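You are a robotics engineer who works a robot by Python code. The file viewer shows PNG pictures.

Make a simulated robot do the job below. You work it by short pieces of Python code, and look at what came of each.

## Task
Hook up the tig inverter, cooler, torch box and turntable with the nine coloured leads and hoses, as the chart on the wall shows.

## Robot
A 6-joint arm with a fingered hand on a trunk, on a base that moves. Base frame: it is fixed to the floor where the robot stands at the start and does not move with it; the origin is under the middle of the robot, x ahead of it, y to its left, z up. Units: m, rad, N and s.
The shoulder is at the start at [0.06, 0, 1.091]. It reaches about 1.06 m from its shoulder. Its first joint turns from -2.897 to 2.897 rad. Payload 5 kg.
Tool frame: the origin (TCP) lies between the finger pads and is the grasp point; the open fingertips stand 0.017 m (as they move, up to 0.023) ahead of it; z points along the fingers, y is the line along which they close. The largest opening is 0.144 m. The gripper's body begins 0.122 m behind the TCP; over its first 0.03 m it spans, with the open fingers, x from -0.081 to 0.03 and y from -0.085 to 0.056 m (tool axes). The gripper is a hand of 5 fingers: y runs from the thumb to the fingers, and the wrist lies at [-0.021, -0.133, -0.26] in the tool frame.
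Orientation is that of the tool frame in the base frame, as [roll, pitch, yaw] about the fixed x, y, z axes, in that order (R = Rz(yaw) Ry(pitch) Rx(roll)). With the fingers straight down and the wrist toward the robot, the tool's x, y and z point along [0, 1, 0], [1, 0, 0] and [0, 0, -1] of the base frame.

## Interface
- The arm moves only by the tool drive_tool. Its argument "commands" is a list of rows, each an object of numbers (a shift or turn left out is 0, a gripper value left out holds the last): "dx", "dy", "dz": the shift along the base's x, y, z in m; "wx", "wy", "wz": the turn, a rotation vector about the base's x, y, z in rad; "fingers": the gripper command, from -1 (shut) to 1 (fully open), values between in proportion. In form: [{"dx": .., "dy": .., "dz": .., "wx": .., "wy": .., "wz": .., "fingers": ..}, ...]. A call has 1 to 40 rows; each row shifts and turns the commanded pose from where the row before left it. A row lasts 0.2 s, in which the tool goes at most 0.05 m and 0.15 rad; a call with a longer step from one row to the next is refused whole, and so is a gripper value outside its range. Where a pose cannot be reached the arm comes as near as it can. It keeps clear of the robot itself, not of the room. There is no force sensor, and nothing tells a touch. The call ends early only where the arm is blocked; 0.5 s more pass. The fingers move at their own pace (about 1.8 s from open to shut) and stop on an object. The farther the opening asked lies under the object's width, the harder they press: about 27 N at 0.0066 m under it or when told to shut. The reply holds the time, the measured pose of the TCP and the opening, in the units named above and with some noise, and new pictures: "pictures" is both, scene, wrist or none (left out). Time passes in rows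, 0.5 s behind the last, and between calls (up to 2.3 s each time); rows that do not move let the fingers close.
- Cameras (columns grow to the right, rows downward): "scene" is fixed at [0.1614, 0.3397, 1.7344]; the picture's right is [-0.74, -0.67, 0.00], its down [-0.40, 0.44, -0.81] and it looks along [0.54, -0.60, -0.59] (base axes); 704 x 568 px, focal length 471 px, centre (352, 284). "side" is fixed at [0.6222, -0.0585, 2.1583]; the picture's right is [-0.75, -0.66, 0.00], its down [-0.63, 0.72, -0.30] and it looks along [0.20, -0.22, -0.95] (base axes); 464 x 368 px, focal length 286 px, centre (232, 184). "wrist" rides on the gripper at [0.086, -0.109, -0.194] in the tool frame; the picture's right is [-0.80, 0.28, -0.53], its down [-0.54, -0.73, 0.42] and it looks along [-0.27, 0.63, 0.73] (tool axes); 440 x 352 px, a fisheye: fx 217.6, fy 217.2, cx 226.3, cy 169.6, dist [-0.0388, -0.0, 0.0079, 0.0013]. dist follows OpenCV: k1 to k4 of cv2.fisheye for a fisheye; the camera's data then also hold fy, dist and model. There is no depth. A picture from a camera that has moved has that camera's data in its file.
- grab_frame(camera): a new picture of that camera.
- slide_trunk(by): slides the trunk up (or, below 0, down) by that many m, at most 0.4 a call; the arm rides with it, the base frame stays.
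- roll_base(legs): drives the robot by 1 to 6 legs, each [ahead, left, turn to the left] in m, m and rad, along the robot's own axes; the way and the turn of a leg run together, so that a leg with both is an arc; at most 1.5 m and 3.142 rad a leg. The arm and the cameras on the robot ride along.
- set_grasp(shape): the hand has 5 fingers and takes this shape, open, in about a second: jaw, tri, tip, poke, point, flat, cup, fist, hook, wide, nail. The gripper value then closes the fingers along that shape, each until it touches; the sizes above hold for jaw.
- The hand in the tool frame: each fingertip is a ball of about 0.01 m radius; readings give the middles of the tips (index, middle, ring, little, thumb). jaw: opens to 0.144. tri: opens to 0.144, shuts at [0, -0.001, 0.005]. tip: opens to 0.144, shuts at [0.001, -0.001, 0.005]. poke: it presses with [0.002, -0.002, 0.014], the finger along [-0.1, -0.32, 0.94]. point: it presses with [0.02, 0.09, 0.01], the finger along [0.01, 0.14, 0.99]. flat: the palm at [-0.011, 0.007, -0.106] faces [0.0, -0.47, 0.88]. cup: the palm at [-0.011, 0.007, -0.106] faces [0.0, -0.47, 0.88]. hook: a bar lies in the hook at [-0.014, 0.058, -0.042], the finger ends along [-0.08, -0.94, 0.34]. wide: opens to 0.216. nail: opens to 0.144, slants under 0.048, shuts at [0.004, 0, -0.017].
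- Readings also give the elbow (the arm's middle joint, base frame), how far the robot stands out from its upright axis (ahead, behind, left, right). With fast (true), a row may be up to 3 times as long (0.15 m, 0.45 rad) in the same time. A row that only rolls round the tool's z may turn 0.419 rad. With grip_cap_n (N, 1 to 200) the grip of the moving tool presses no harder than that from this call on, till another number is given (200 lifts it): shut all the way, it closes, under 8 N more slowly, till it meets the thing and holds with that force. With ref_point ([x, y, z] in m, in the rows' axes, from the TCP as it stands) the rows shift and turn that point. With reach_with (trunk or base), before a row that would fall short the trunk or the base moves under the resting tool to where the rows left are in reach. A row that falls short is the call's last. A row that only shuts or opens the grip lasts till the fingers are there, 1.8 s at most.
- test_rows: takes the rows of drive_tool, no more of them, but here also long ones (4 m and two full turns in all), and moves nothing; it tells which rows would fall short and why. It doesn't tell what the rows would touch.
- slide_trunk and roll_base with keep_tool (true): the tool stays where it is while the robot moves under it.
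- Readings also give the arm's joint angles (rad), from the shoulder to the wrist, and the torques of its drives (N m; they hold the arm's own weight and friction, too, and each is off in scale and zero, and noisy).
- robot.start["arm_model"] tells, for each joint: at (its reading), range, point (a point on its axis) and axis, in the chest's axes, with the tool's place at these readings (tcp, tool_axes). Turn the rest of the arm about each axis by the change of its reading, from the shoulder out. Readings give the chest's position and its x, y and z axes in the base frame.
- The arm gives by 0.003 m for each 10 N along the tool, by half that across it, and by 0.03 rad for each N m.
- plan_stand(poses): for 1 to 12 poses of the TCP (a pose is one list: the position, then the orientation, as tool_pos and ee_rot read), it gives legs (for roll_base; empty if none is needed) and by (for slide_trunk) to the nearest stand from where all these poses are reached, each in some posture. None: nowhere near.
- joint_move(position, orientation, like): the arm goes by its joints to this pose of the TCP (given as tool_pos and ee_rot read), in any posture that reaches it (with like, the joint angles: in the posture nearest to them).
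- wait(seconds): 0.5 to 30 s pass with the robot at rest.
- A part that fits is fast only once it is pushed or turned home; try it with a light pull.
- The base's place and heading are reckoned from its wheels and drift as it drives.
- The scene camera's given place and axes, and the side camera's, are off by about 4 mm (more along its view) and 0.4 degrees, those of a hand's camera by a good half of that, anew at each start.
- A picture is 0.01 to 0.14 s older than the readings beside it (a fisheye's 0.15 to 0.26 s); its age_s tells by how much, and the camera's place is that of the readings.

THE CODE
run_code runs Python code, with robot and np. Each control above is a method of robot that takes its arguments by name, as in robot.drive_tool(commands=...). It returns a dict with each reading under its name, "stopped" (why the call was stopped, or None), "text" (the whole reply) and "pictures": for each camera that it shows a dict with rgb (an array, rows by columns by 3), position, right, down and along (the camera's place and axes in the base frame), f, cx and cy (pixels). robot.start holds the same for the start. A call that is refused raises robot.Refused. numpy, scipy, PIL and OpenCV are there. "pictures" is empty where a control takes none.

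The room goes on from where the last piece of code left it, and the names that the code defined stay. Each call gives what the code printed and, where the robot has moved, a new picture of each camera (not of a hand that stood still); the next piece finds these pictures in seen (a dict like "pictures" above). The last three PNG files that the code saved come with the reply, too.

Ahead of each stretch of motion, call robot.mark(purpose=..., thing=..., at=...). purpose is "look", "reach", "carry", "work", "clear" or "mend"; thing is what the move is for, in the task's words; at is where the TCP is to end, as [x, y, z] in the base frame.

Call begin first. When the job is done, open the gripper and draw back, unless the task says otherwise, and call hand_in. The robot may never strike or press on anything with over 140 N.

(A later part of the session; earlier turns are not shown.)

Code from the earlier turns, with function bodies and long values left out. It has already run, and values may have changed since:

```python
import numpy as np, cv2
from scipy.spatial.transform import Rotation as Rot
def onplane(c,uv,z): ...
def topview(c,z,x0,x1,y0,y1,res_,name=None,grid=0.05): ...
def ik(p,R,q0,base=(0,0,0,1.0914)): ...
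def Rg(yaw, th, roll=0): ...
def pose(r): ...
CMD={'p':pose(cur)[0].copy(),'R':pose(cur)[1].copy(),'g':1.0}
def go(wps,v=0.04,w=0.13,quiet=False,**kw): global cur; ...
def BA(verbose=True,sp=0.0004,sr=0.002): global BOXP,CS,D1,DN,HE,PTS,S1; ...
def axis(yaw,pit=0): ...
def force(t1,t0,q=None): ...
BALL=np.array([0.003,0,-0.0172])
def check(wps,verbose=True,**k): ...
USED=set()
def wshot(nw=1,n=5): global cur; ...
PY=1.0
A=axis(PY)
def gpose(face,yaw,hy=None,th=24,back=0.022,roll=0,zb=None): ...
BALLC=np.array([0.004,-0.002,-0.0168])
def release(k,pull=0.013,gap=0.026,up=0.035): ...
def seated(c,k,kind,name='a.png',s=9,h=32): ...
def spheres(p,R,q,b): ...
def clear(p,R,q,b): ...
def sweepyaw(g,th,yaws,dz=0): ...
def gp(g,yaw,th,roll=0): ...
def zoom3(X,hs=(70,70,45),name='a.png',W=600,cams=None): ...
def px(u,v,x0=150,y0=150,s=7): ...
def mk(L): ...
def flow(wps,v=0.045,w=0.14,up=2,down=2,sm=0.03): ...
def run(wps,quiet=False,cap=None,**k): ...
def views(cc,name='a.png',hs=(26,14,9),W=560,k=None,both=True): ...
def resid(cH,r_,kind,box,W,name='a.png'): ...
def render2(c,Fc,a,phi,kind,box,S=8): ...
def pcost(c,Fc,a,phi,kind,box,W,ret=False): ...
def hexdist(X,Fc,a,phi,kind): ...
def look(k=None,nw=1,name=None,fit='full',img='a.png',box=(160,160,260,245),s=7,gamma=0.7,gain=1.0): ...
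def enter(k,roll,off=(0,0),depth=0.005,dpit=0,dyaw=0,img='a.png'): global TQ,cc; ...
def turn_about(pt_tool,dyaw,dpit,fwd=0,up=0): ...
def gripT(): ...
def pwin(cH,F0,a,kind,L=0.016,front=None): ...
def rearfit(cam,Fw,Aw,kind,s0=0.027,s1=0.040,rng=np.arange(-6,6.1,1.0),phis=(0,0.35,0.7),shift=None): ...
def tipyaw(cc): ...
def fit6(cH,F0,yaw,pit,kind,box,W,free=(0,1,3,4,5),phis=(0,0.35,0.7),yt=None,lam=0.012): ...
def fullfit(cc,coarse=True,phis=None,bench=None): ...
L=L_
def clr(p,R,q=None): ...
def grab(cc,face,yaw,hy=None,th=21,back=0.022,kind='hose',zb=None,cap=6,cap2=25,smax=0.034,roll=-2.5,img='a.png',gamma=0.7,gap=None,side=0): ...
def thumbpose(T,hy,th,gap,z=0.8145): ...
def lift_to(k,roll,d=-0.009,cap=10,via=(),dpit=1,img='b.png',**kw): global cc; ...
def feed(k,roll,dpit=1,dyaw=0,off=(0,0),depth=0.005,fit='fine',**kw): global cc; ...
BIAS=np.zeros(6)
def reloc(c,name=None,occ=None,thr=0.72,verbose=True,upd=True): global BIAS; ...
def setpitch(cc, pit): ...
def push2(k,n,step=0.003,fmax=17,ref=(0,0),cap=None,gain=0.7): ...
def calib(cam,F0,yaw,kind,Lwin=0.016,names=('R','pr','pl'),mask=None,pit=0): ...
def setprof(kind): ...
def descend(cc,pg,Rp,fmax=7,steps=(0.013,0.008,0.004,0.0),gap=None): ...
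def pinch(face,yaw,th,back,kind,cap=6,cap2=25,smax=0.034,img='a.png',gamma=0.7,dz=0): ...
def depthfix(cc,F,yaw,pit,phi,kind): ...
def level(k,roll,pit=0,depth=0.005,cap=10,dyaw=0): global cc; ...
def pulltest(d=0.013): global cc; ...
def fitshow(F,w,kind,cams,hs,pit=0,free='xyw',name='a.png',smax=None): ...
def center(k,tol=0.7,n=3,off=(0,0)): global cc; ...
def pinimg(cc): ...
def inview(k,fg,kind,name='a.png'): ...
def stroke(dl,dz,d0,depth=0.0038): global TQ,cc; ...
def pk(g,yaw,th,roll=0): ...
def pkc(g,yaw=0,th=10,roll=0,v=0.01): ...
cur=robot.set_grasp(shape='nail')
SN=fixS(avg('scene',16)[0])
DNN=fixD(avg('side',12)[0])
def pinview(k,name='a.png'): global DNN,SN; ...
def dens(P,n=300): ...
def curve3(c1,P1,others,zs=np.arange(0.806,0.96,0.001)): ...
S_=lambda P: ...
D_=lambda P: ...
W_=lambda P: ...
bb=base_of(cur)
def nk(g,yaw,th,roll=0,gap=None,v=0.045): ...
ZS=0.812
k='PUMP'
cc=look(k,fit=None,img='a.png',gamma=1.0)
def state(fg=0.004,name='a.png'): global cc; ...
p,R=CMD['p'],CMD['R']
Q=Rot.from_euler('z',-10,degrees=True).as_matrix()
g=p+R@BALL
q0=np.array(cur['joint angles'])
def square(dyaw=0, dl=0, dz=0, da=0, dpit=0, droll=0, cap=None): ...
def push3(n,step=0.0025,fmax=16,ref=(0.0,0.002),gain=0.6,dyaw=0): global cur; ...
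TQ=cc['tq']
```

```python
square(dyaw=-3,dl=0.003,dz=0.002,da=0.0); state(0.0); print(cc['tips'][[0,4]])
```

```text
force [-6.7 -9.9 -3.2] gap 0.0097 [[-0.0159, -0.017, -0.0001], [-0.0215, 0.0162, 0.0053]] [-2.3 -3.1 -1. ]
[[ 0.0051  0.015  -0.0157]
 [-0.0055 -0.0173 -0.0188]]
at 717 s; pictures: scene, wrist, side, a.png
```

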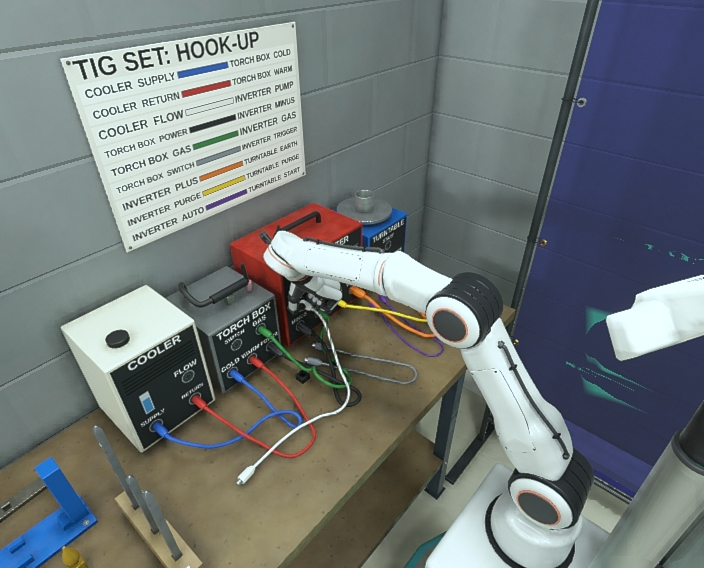

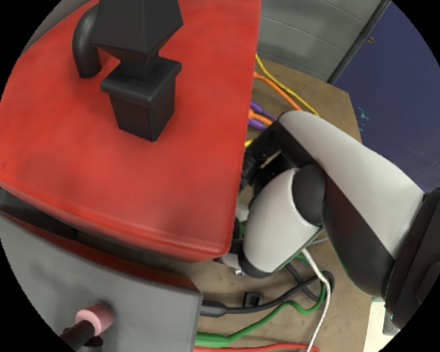

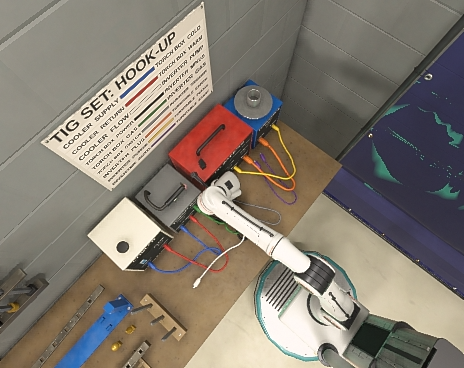

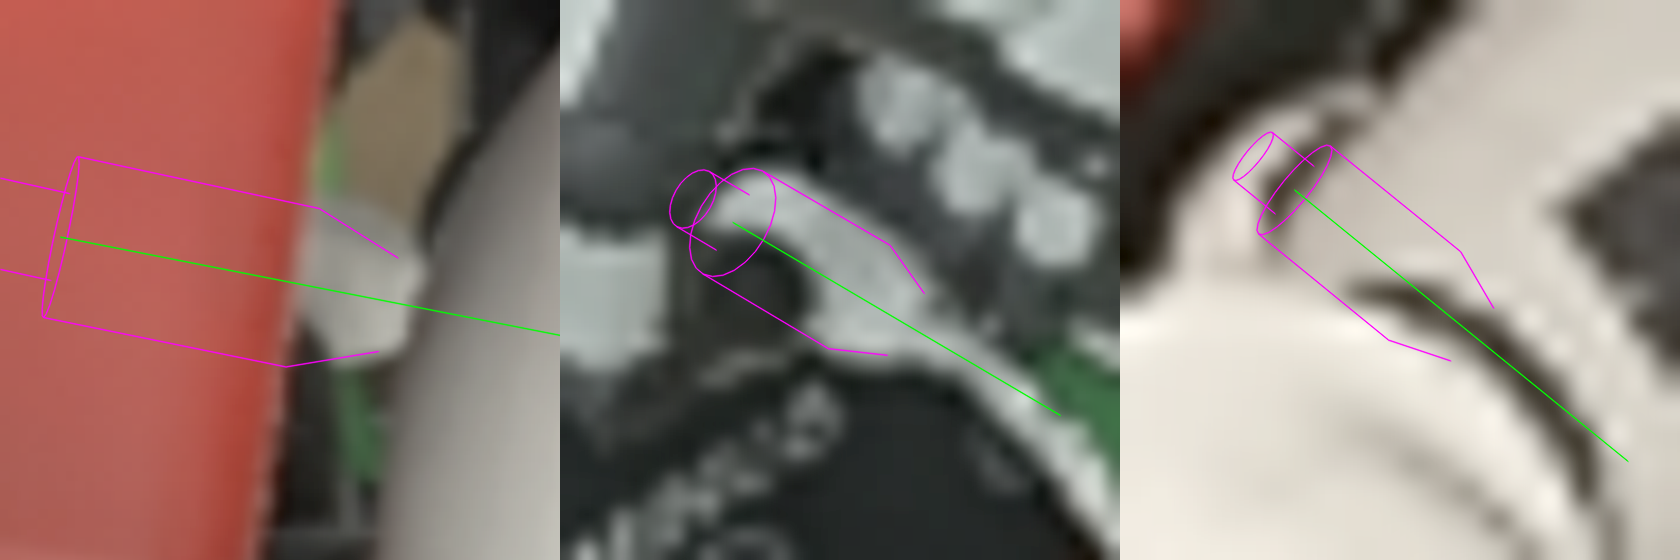

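```python
push3(3,step=0.002,ref=(0.0,0.004),fmax=14,gain=0.5); state(0.0); print(cc['tips'][[0,4]])
```

```text
[ -8.2 -10.   -3.4] tips depth [-13.8 -18.8] mid l,z [0.7 2.3] toolx [ 0.0051 -0.0055] gap 0.0098
[-8.9 -9.3 -5.5] tips depth [-12.5 -17.6] mid l,z [0.7 4.2] toolx [ 0.0051 -0.0055] gap 0.0098
Traceback (most recent call last):
  File "code316", line 1, in <module>
    push3(3,step=0.002,ref=(0.0,0.004),fmax=14,gain=0.5); state(0.0); print(cc['tips'][[0,4]])
    ~~~~~^^^^^^^^^^^^^^^^^^^^^^^^^^^^^^^^^^^^^^^^^^^^^^^
  File "code314", line 6, in push3
    square(dyaw=dyaw,dl=cor[0],dz=cor[1],da=step); f=force(cur['joint torques'],TQ)
    ~~~~~~^^^^^^^^^^^^^^^^^^^^^^^^^^^^^^^^^^^^^^^
  File "code313", line 5, in square
    path=[(g+L*dl+A*da+[0,0,dz]-R@B,R,-1,0.002)]; assert check(path,verbose=False)
                                                         ~~~~~^^^^^^^^^^^^^^^^^^^^
AssertionError
at 719 s; pictures: scene, wrist, side
```

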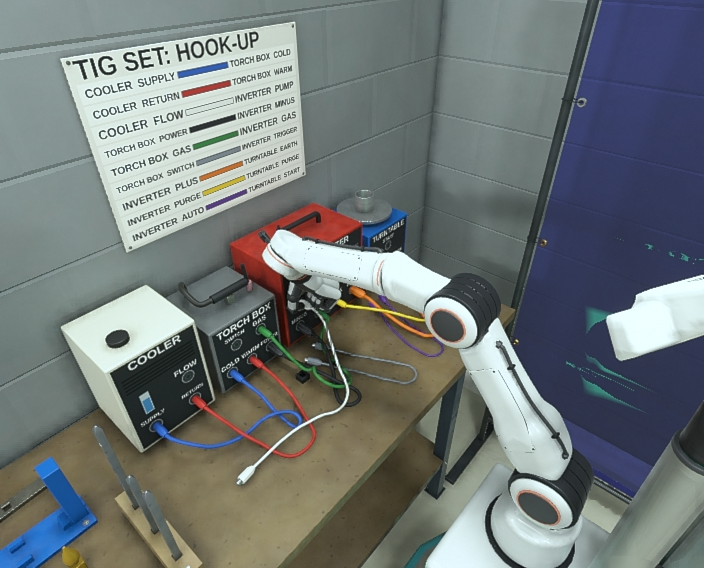

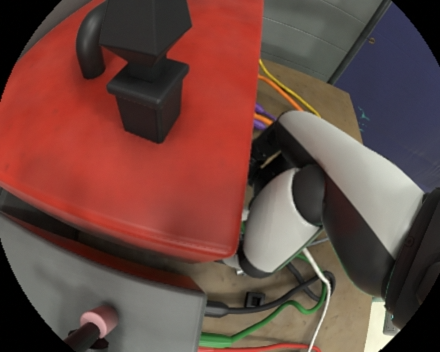

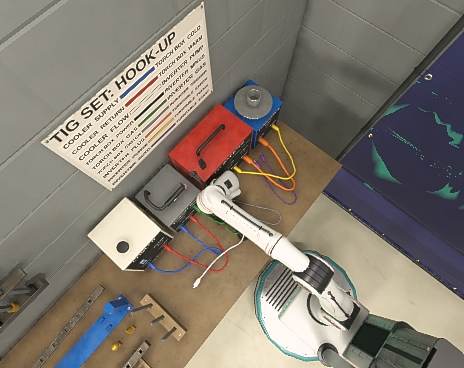

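```python
state(0.0); print(cc['tips'][[0,4]])
```

```text
force [-7.5 -9.5 -6.1] gap 0.0098 [[-0.0119, -0.0166, 0.001], [-0.0176, 0.0166, 0.0065]] [-2.3 -2.2 -0.9]
[[ 0.0051  0.015  -0.0157]
 [-0.0055 -0.0173 -0.0188]]
at 719 s; pictures: scene, wrist, side, a.png
```

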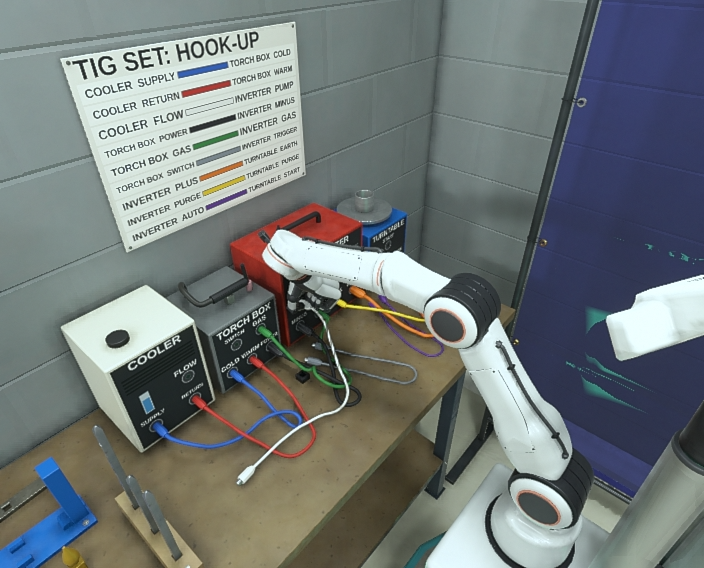

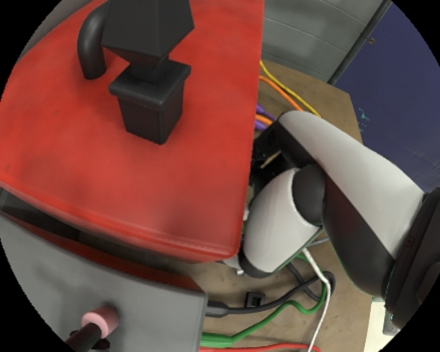

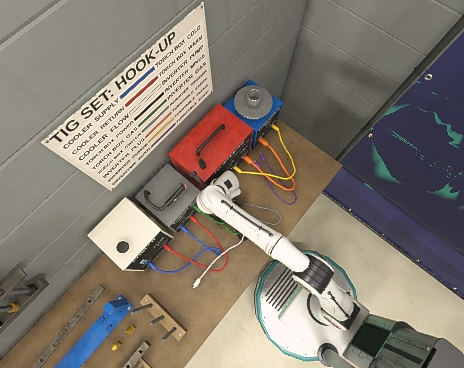

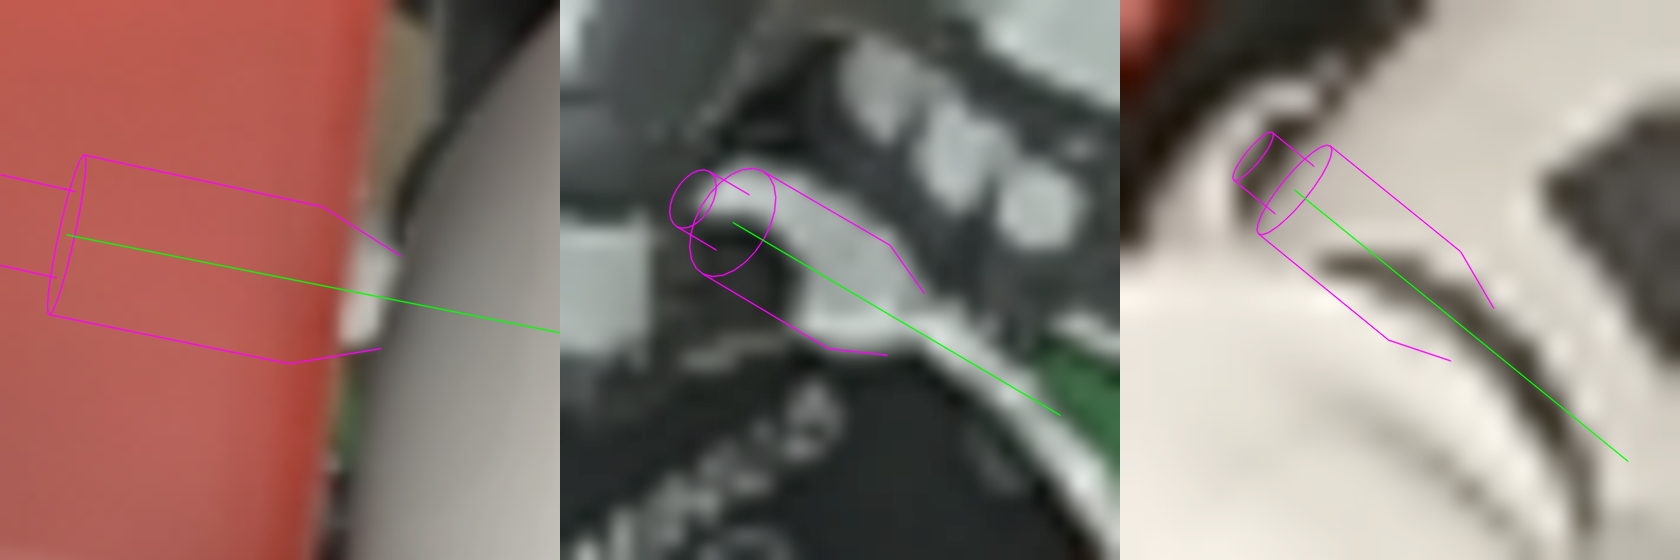

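```python
square(dpit=4,da=0.002,dz=-0.001,dl=-0.0005); state(0.0); print(cc['tips'][[0,4]])
```

```text
force [-11.6  -9.4  -3.6] gap 0.0099 [[-0.0105, -0.0152, -0.0008], [-0.0175, 0.0183, 0.0046]] [-2.5 -1.4 -2.5]
[[ 0.0051  0.015  -0.0157]
 [-0.0064 -0.0175 -0.0194]]
at 721 s; pictures: scene, wrist, side, a.png
```

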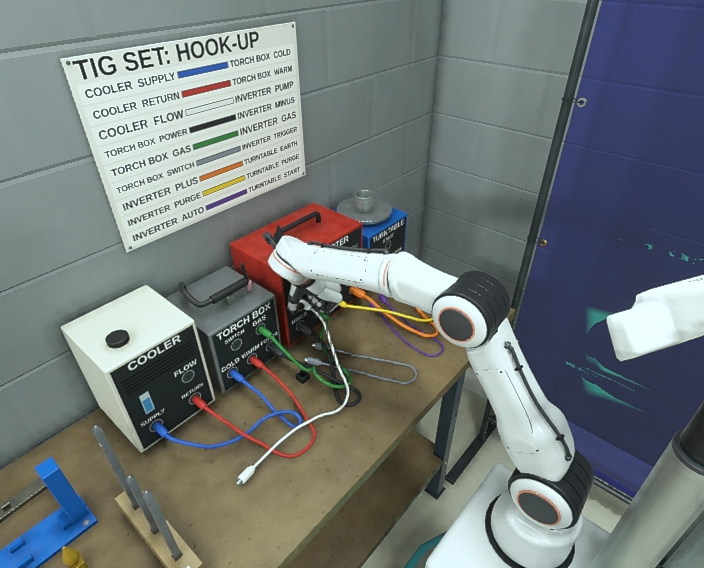

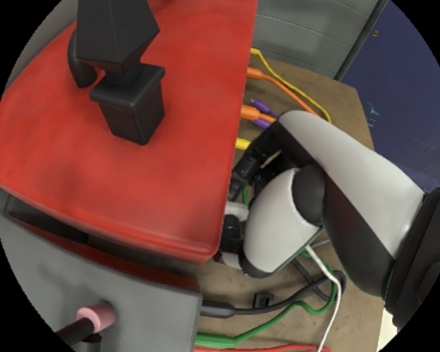

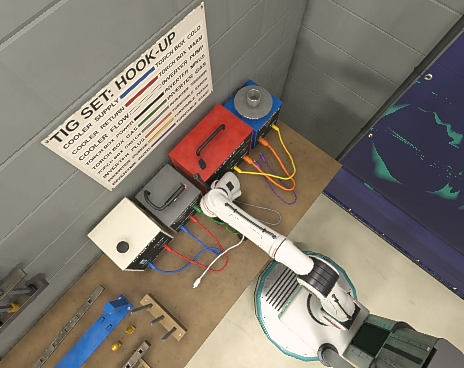

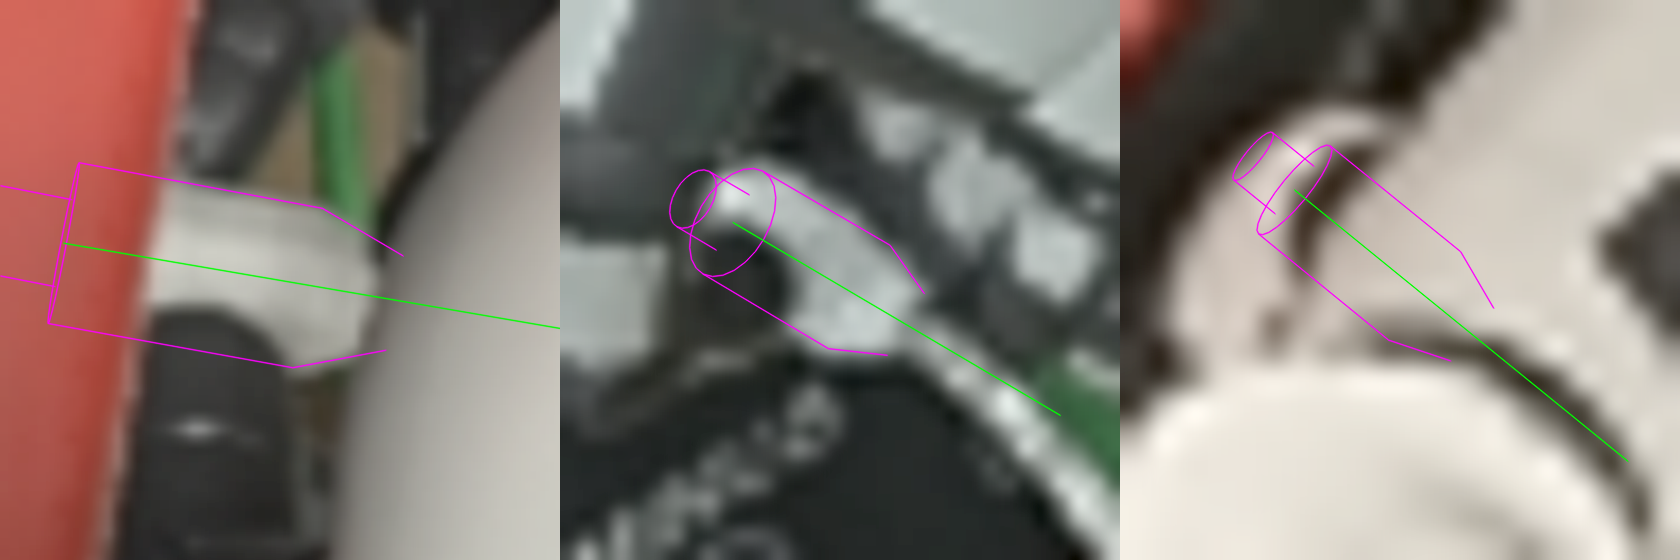

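```python
square(da=-0.008,dl=-0.002,dyaw=2); print(force(cur['joint torques'],TQ),np.array(cur['fingertips'])[[0,4]])
square(da=-0.004,dl=-0.001); state(0.0); print(cc['tips'][[0,4]])
```

```text
[ 7.  -6.1 -4.9] [[ 0.0049  0.0136 -0.0152]
 [-0.0042 -0.0172 -0.0181]]
force [-0.7 -2.9 -4.4] gap 0.009 [[-0.0185, -0.0158, -0.0003], [-0.0246, 0.0154, 0.0048]] [ 0.1 -0.6 -1.8]
[[ 0.0049  0.0136 -0.0152]
 [-0.0042 -0.0172 -0.0181]]
at 724 s; pictures: scene, wrist, side, a.png
```

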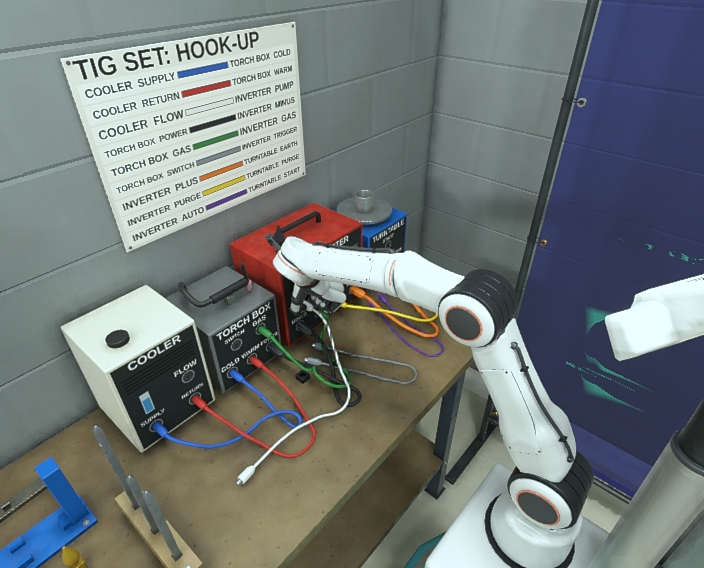

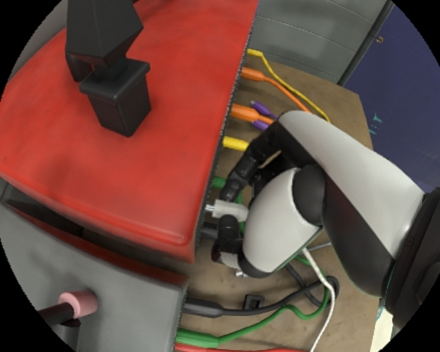

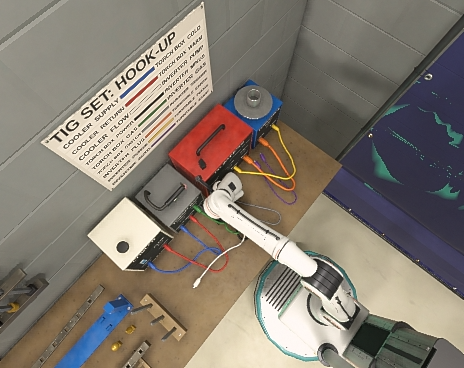

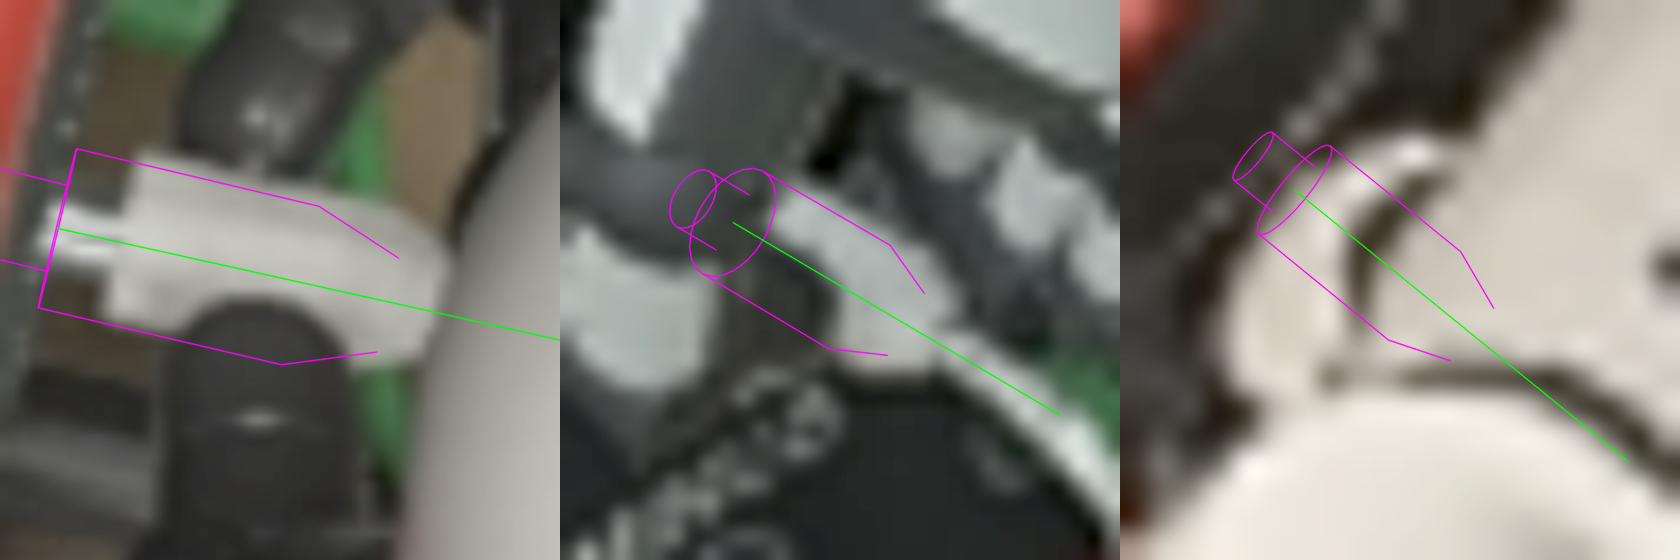

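```python
robot.mark(purpose='mend',thing='white plug back into PUMP',at=(CMD['p']+A*0.012).tolist())
TQ=cc['tq']; push3(5,step=0.0024,ref=(0.0008,0.003),fmax=12.5,gain=0.6); state(0.0); print(cc['tips'][[0,4]])
```

```text
[-6.  -3.1 -0.1] tips depth [-18.2 -24.2] mid l,z [-0.5  1.5] toolx [ 0.0049 -0.0046] gap 0.009
[-8.2 -3.9  0.3] tips depth [-15.3 -22.7] mid l,z [1.4 3.5] toolx [ 0.0049 -0.0061] gap 0.0091
[-10.3  -4.    0.4] tips depth [-13.7 -21.1] mid l,z [0.9 3.6] toolx [ 0.0049 -0.0061] gap 0.009
[-9.  -3.5  0.3] tips depth [-10.1 -17.5] mid l,z [0.4 2.4] toolx [ 0.0049 -0.0061] gap 0.009
[-11.4  -6.5  -0.2] tips depth [ -9.9 -17.2] mid l,z [-1.1  3.3] toolx [ 0.0053 -0.0061] gap 0.0091
force [-10.7  -6.   -0.4] gap 0.0091 [[-0.0098, -0.0182, 0.0009], [-0.0177, 0.0158, 0.0061]] [-2.9 -1.8 -1.8]
[[ 0.0053  0.0156 -0.0156]
 [-0.0061 -0.0176 -0.019 ]]
at 727 s; pictures: scene, wrist, side, a.png
```

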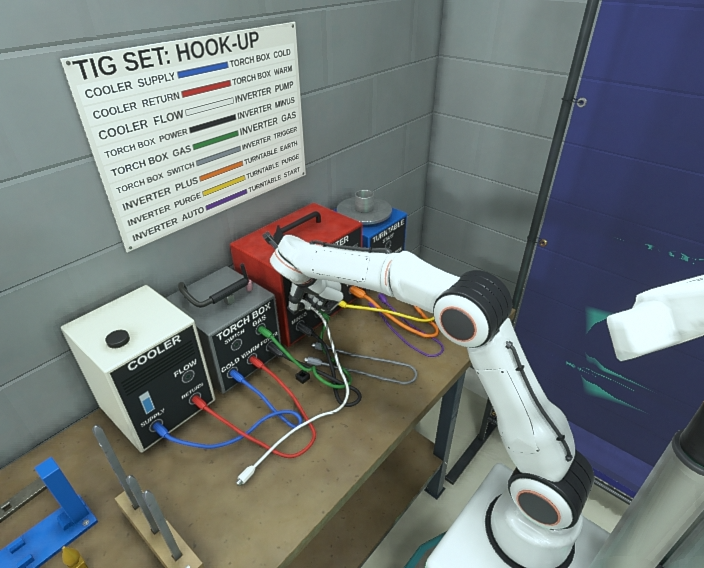

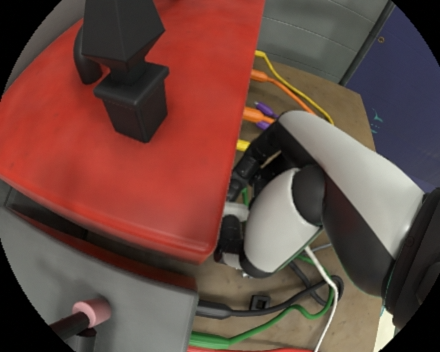

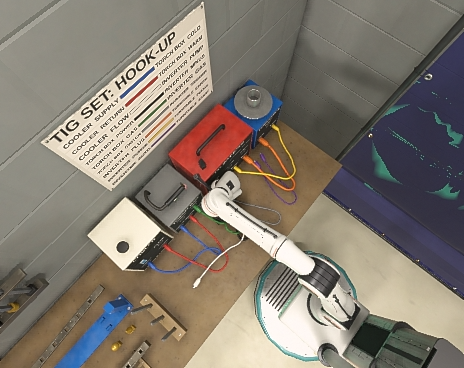

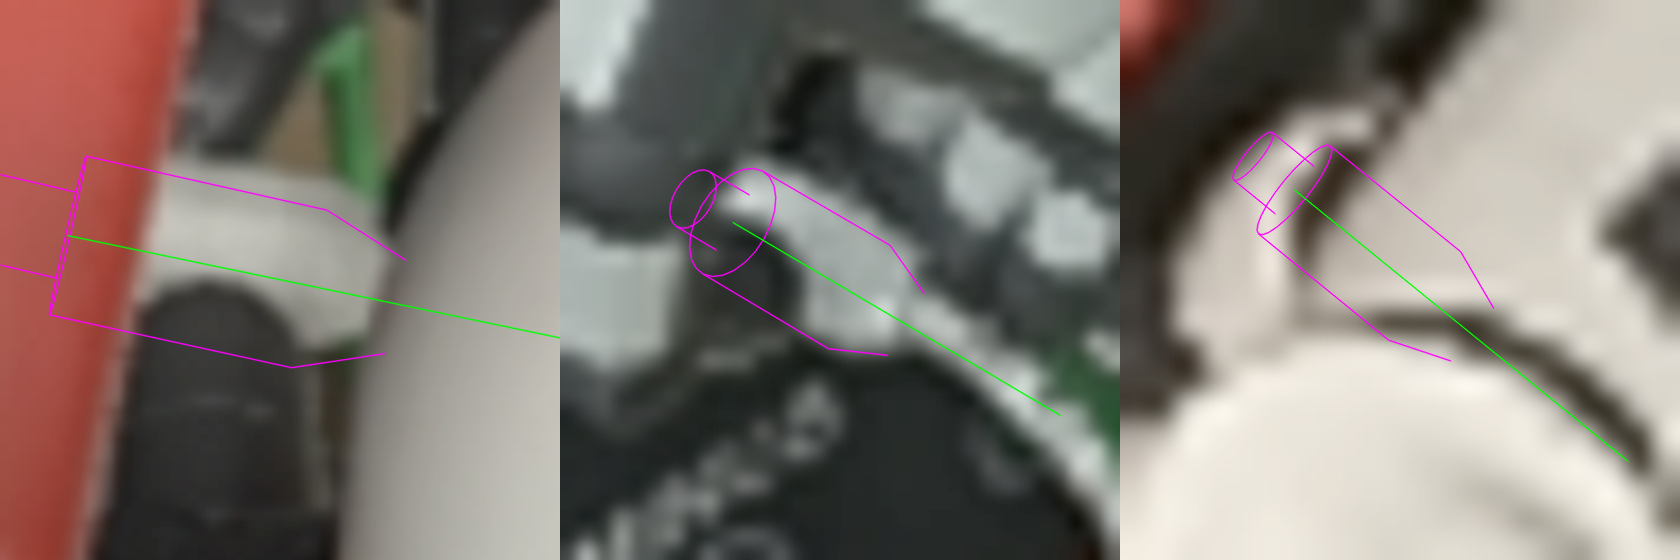

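```python
go([(CMD['p']-A*0.003,None,None)],quiet=True); go([(None,None,0.026)],quiet=True)
R=Rg(PY-3,21,11); g=PTS[k]-A*0.0235+[0,0,0.0005]
path=[(g-R@BALLC-BIAS[:3]/0.85,R,None,0.005)]; assert check(path); go(path,w=0.06)
state(0.0); print(cc['tips'][[0,4]])
```

```text
rows 4 ikerr 0.0000 jump 0.02 marg 1.13 qend [-0.03  0.43  1.43 -0.91  1.25  1.68] clear {'thumb-inv': 16, 'knuckle-inv': 28}
t730.8 tcp [ 0.9238 -0.3007  0.9196] err mm [1.9 2.1 0.1] rot [ 0.1  0.  -0.3] gap 0.028 q [-0.04  0.44  1.42 -0.91  1.26  1.68]
force [-3.1  6.   5.5] gap 0.0279 [[-0.0244, -0.0228, -0.0064], [-0.023, 0.0239, 0.0054]] [1.6 2.2 0. ]
[[ 0.0027  0.0237 -0.0155]
 [ 0.0031 -0.0244 -0.0181]]
at 731 s; pictures: scene, wrist, side, a.png
```

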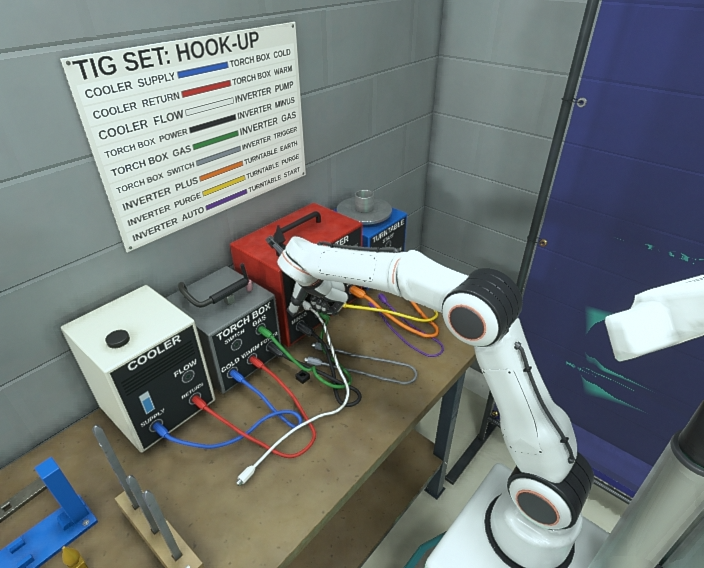

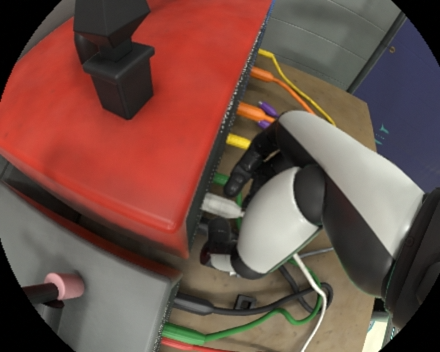

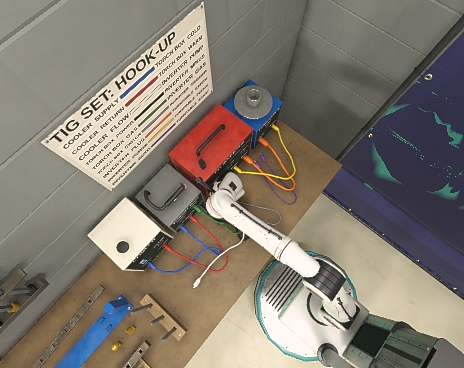

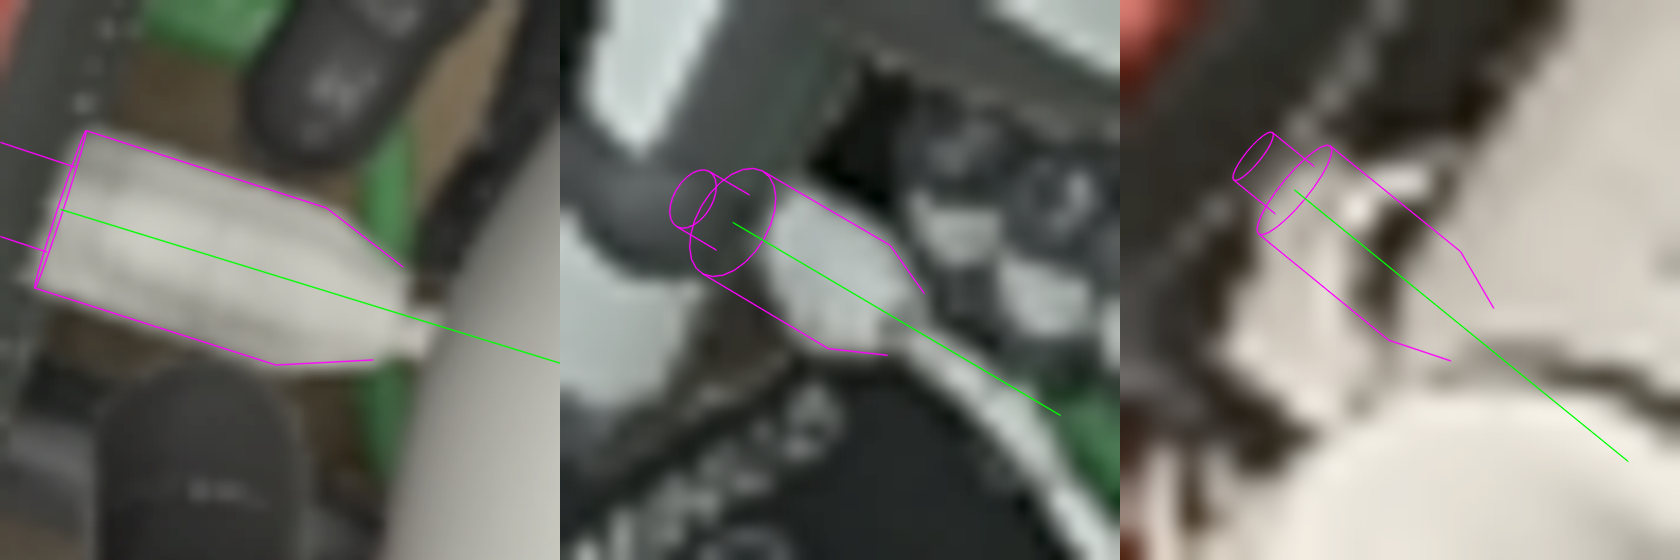

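```python
robot.mark(purpose='work',thing='light pull on white plug in PUMP',at=(CMD['p']-A*0.006).tolist())
TQ=cc['tq']; go([(None,None,-1)],grip_cap_n=14,quiet=True); print(force(cur['joint torques'],TQ),cur['finger_gap'])
for i in range(3):
    square(da=-0.002); f=force(cur['joint torques'],TQ); p,R=pose(cur); T=p+BIAS[:3]/0.85+np.array(cur['fingertips'])[[0,4]]@R.T-PTS[k]; print(f,(T@A*1e3).round(1))
    if f[0]>3.5: break
state(0.0)
```

```text
[ 0.5 -2.  -2.5] 0.0134
[ 3.3 -2.  -2.6] [-21.5 -21.3]
[ 8.2 -2.4 -2.3] [-22.1 -21.3]
force [ 7.2 -1.4 -2.6] gap 0.0125 [[-0.0227, -0.013, -0.003], [-0.0224, 0.0196, 0.0057]] [4.5 3.  0.2]
at 735 s; pictures: scene, wrist, side, a.png
```

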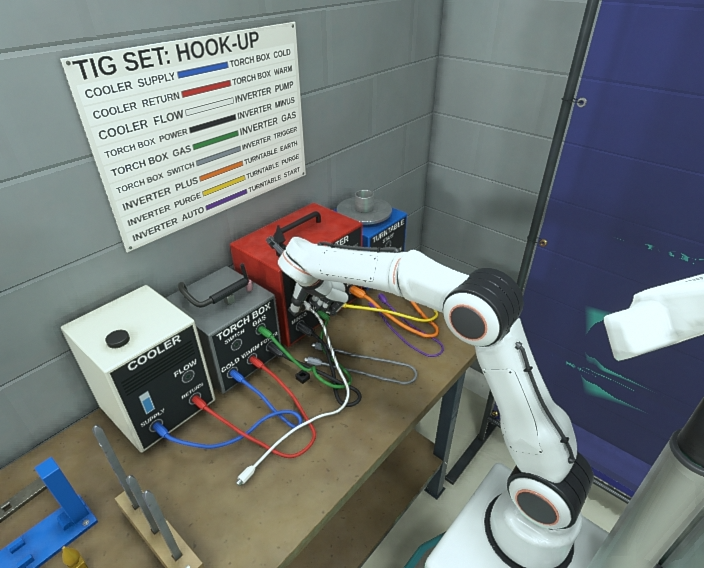

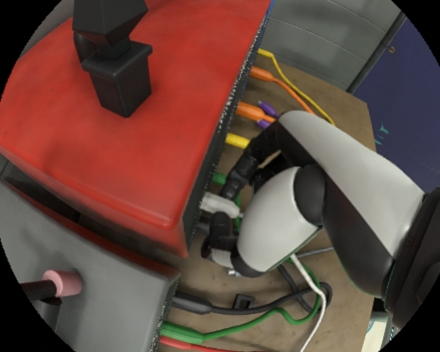

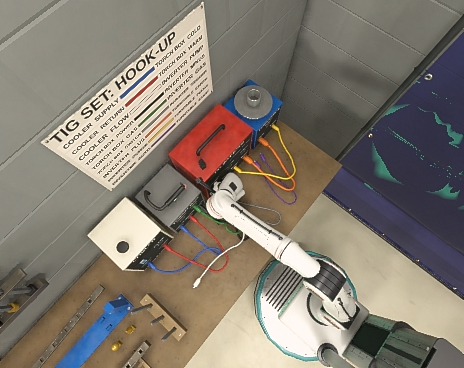

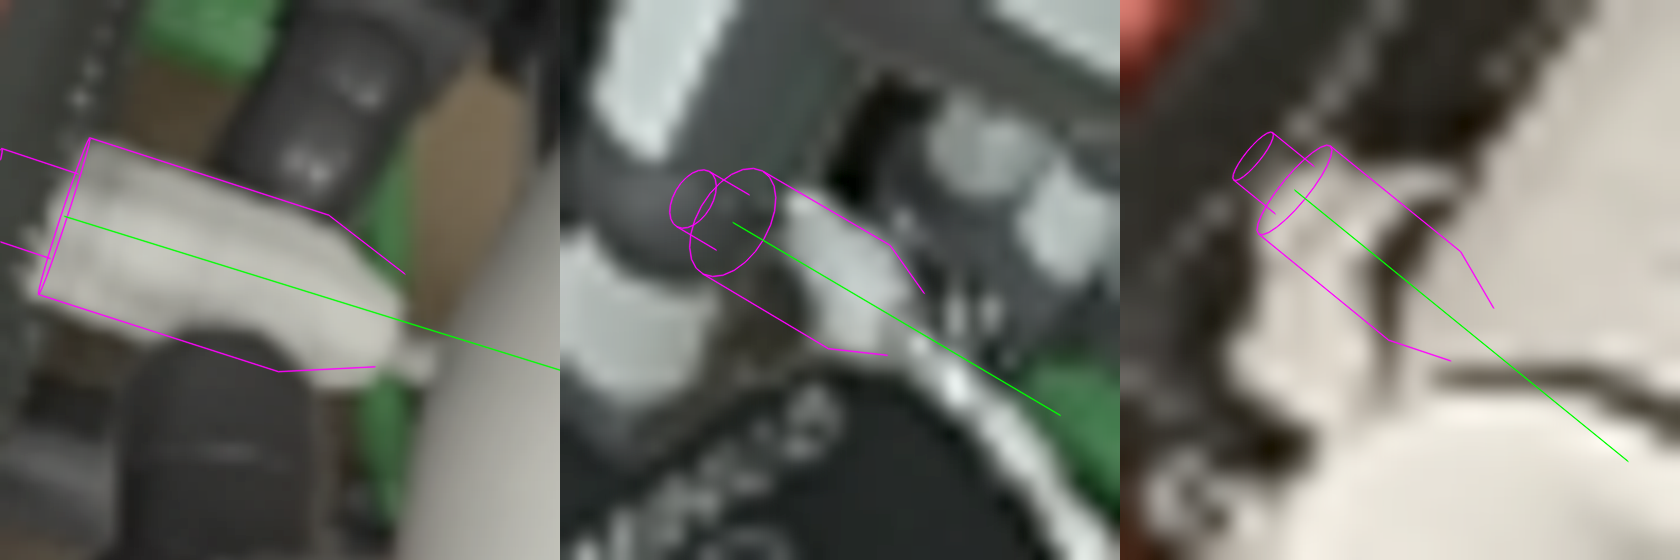

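```python
X=onplane(SN,(238,485),ZS); print(X)
f=fitshow(X,95,'signal',(SN,DNN),(18,12),name='b.png')
topview(DNN,0.8065,0.5,0.95,-0.45,0.28,0.0006,'a.png')
q0=np.array(cur['joint angles'])
for hy in (f[1],f[1]-15):
  for th in (21,15):
    pg,Rp=gpose(f[0],f[1],hy,th,0.022,-2.5,0.8112); print(hy,th,clr(pg,Rp))
```

```text
[0.7157 0.0979 0.812 ]
(array([0.7196, 0.0876, 0.812 ]), np.float64(98.55828480421557), 0.0, np.float64(8.341749384715687))
98.55828480421557 21 (array([-0.4287,  0.1722,  0.    ,  2.2072,  1.5675,  0.109 , -1.1786]), np.float64(1.3218068914321253e-09), 'knuckle-cool', 152)
98.55828480421557 15 (array([-0.483 ,  0.168 ,  0.    ,  2.1802, -0.3067,  0.075 ,  0.6875]), np.float64(4.1134052361558045e-11), 'knuckle-cool', 153)
83.55828480421557 21 (array([-0.5427,  0.1525,  0.    ,  2.2331, -1.6099,  0.1916,  2.2291]), np.float64(4.3963965452500447e-10), 'cam-file', 153)
83.55828480421557 15 (array([-0.5876,  0.1663,  0.    ,  2.1825, -1.2879,  0.3212,  1.8116]), np.float64(1.3076121557473819e-09), 'cam-file', 132)
at 735 s; pictures: b.png, a.png
```

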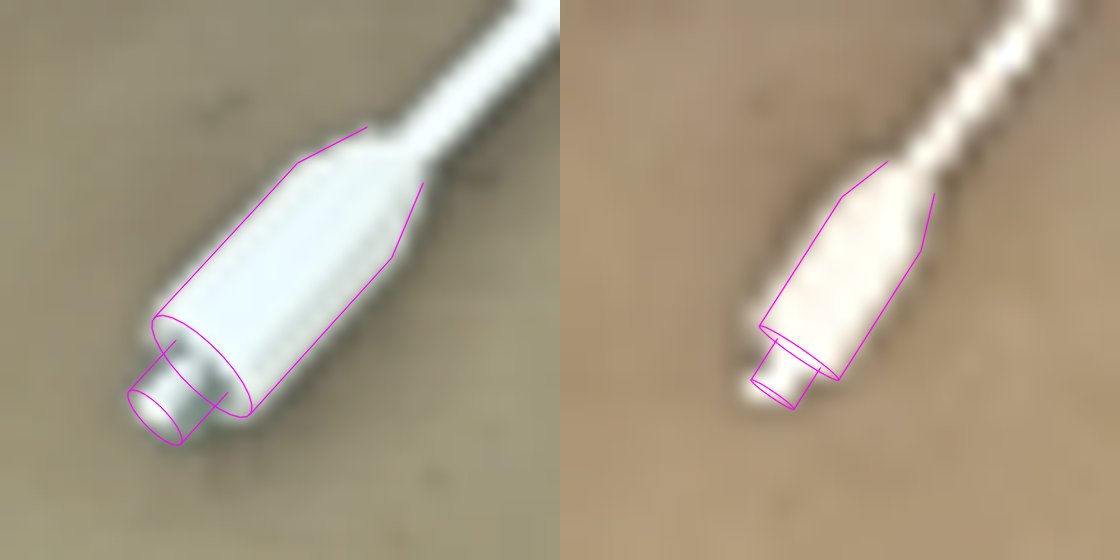

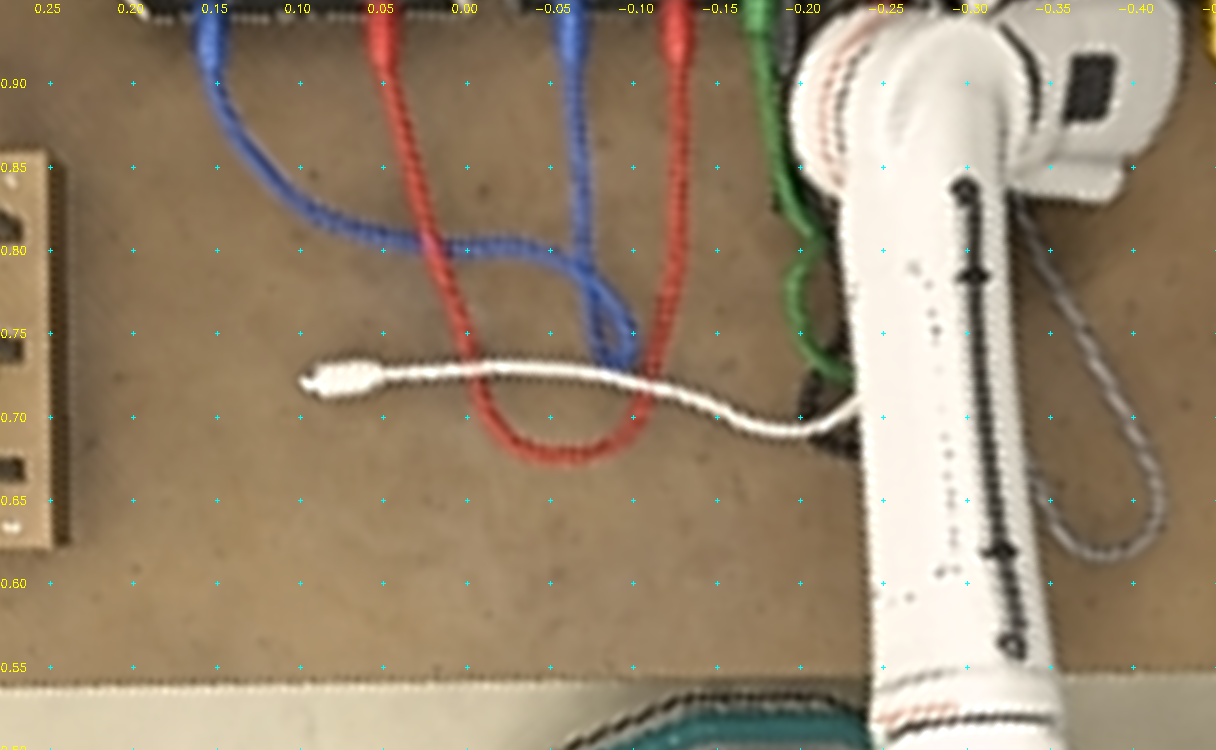

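```python
F2,w2=f[0].copy(),f[1]; TH=19; BK=0.0225; HY=83
pg,Rp=gpose(F2,w2,HY,TH,BK,-2.5,0.8112); pg=pg-0.002*axis(HY+90)
pt=CMD['p']-CMD['R'][:,2]*0.035-A*0.012
robot.mark(purpose='clear',thing='white plug in PUMP',at=pt.tolist())
go([(CMD['p']+A*0.003,None,0.03)],quiet=True); USED.add('PUMP')
robot.mark(purpose='reach',thing='second white plug',at=pg.tolist())
path=[(pt,None,0.034,0.025),nk([0.82,-0.24,1.0],5,18,6),nk([0.745,-0.03,0.93],50,17,0),(pg+[0.003,-0.012,0.06],Rp,0.034),(pg+[0,0,0.022],Rp,0.034,0.025)]
run(path,up=1,down=1.5,sm=0.015)
c=wshot(); cc=reloc(c); f=fitshow(F2,w2,'signal',(cc,),(35,),name='a.png'); print(c['gap'])
```

```text
rows 17 ikerr 0.0000 jump 0.25 marg 0.37 qend [-0.55  0.12  2.2  -1.21  0.25  1.79] clear {}
t740.1 tcp [0.727  0.0713 0.8176] err mm [1.  3.5 1.6] rot [-0.  -0.1 -0.1] gap 0.0351 q [-0.56  0.12  2.19 -1.19  0.26  1.76]
reloc [ 0.3 -0.4  0.2  0.8  0.3 -1.1] FLOW:0.98(-0.1,-0.0) SWITCH:0.98(0.0,-0.0)
(array([0.72  , 0.0883, 0.812 ]), np.float64(95.71678186420661), 0.0, np.float64(5.139702133377774))
0.0351
at 741 s; pictures: scene, wrist, side, a.png
```

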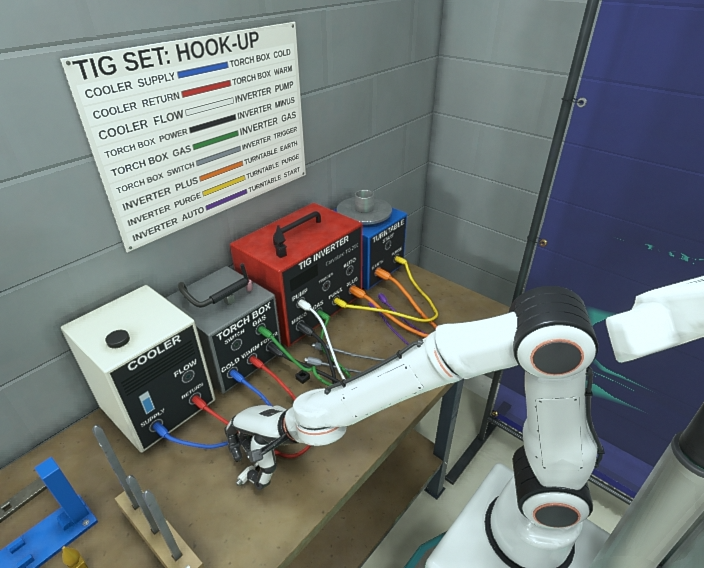

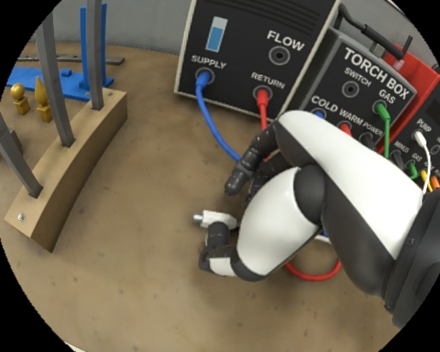

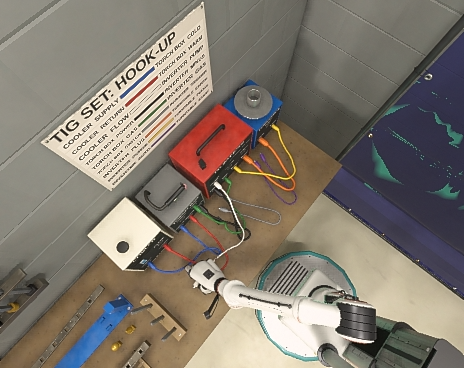

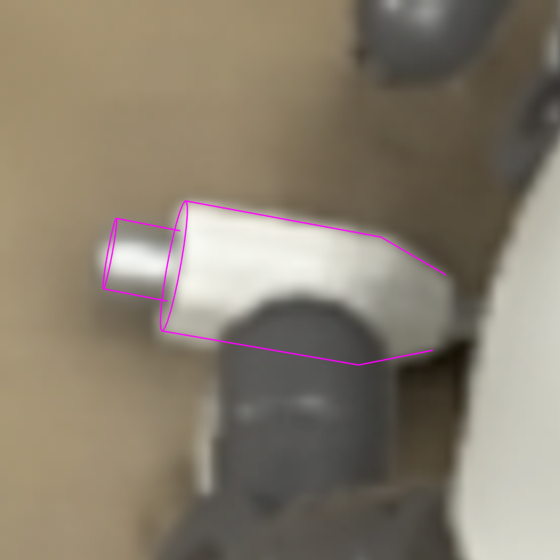

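```python
F2=np.array([0.7197,0.0882,ZS]); w2=97
pg,Rp=gpose(F2,w2,HY,TH,BK,-2.5,0.8112); pg=pg-0.002*axis(HY+90)
descend(cc,pg,Rp,steps=(0.007,0.002,0.0))
tp,tR=pose(cur); T=tp+BIAS[:3]/0.85+np.array(cur['fingertips'])[[0,4]]@tR.T; d=T.mean(0)-F2; print(T.round(4),d@axis(w2),d@axis(w2+90))
if T[:,2].mean()<0.8138 and abs(d@axis(w2)+BK)<0.0025: cc=pinch(F2,w2-10,TH,BK,'signal',cap=6,cap2=22,smax=0.03,gamma=1.0)
```

```text
[-0.6  0.1  0.7] [0.8159 0.8149]
[0.4 0.4 3.4] [0.8113 0.8104]
[-4.6 -0.5 12.3] [0.8108 0.8101]
[[0.753  0.0619 0.8111]
 [0.6964 0.067  0.8104]] -0.024187057086355847 -0.002103478533126254
gap 0.0137 0.01 tips z [0.8116 0.812 ]
bench: dz bias 2.9 dyaw 8.4
bench: dz bias 2.9 dyaw 8.4
fit 2.14 F [20.8  6.7 18.2] yaw 9.3 (tips 0.9) pit 0.2 phi 42 contact [7.5 7.5] back 22.0 sink -0.1
at 746 s; pictures: scene, wrist, side, a.png
```

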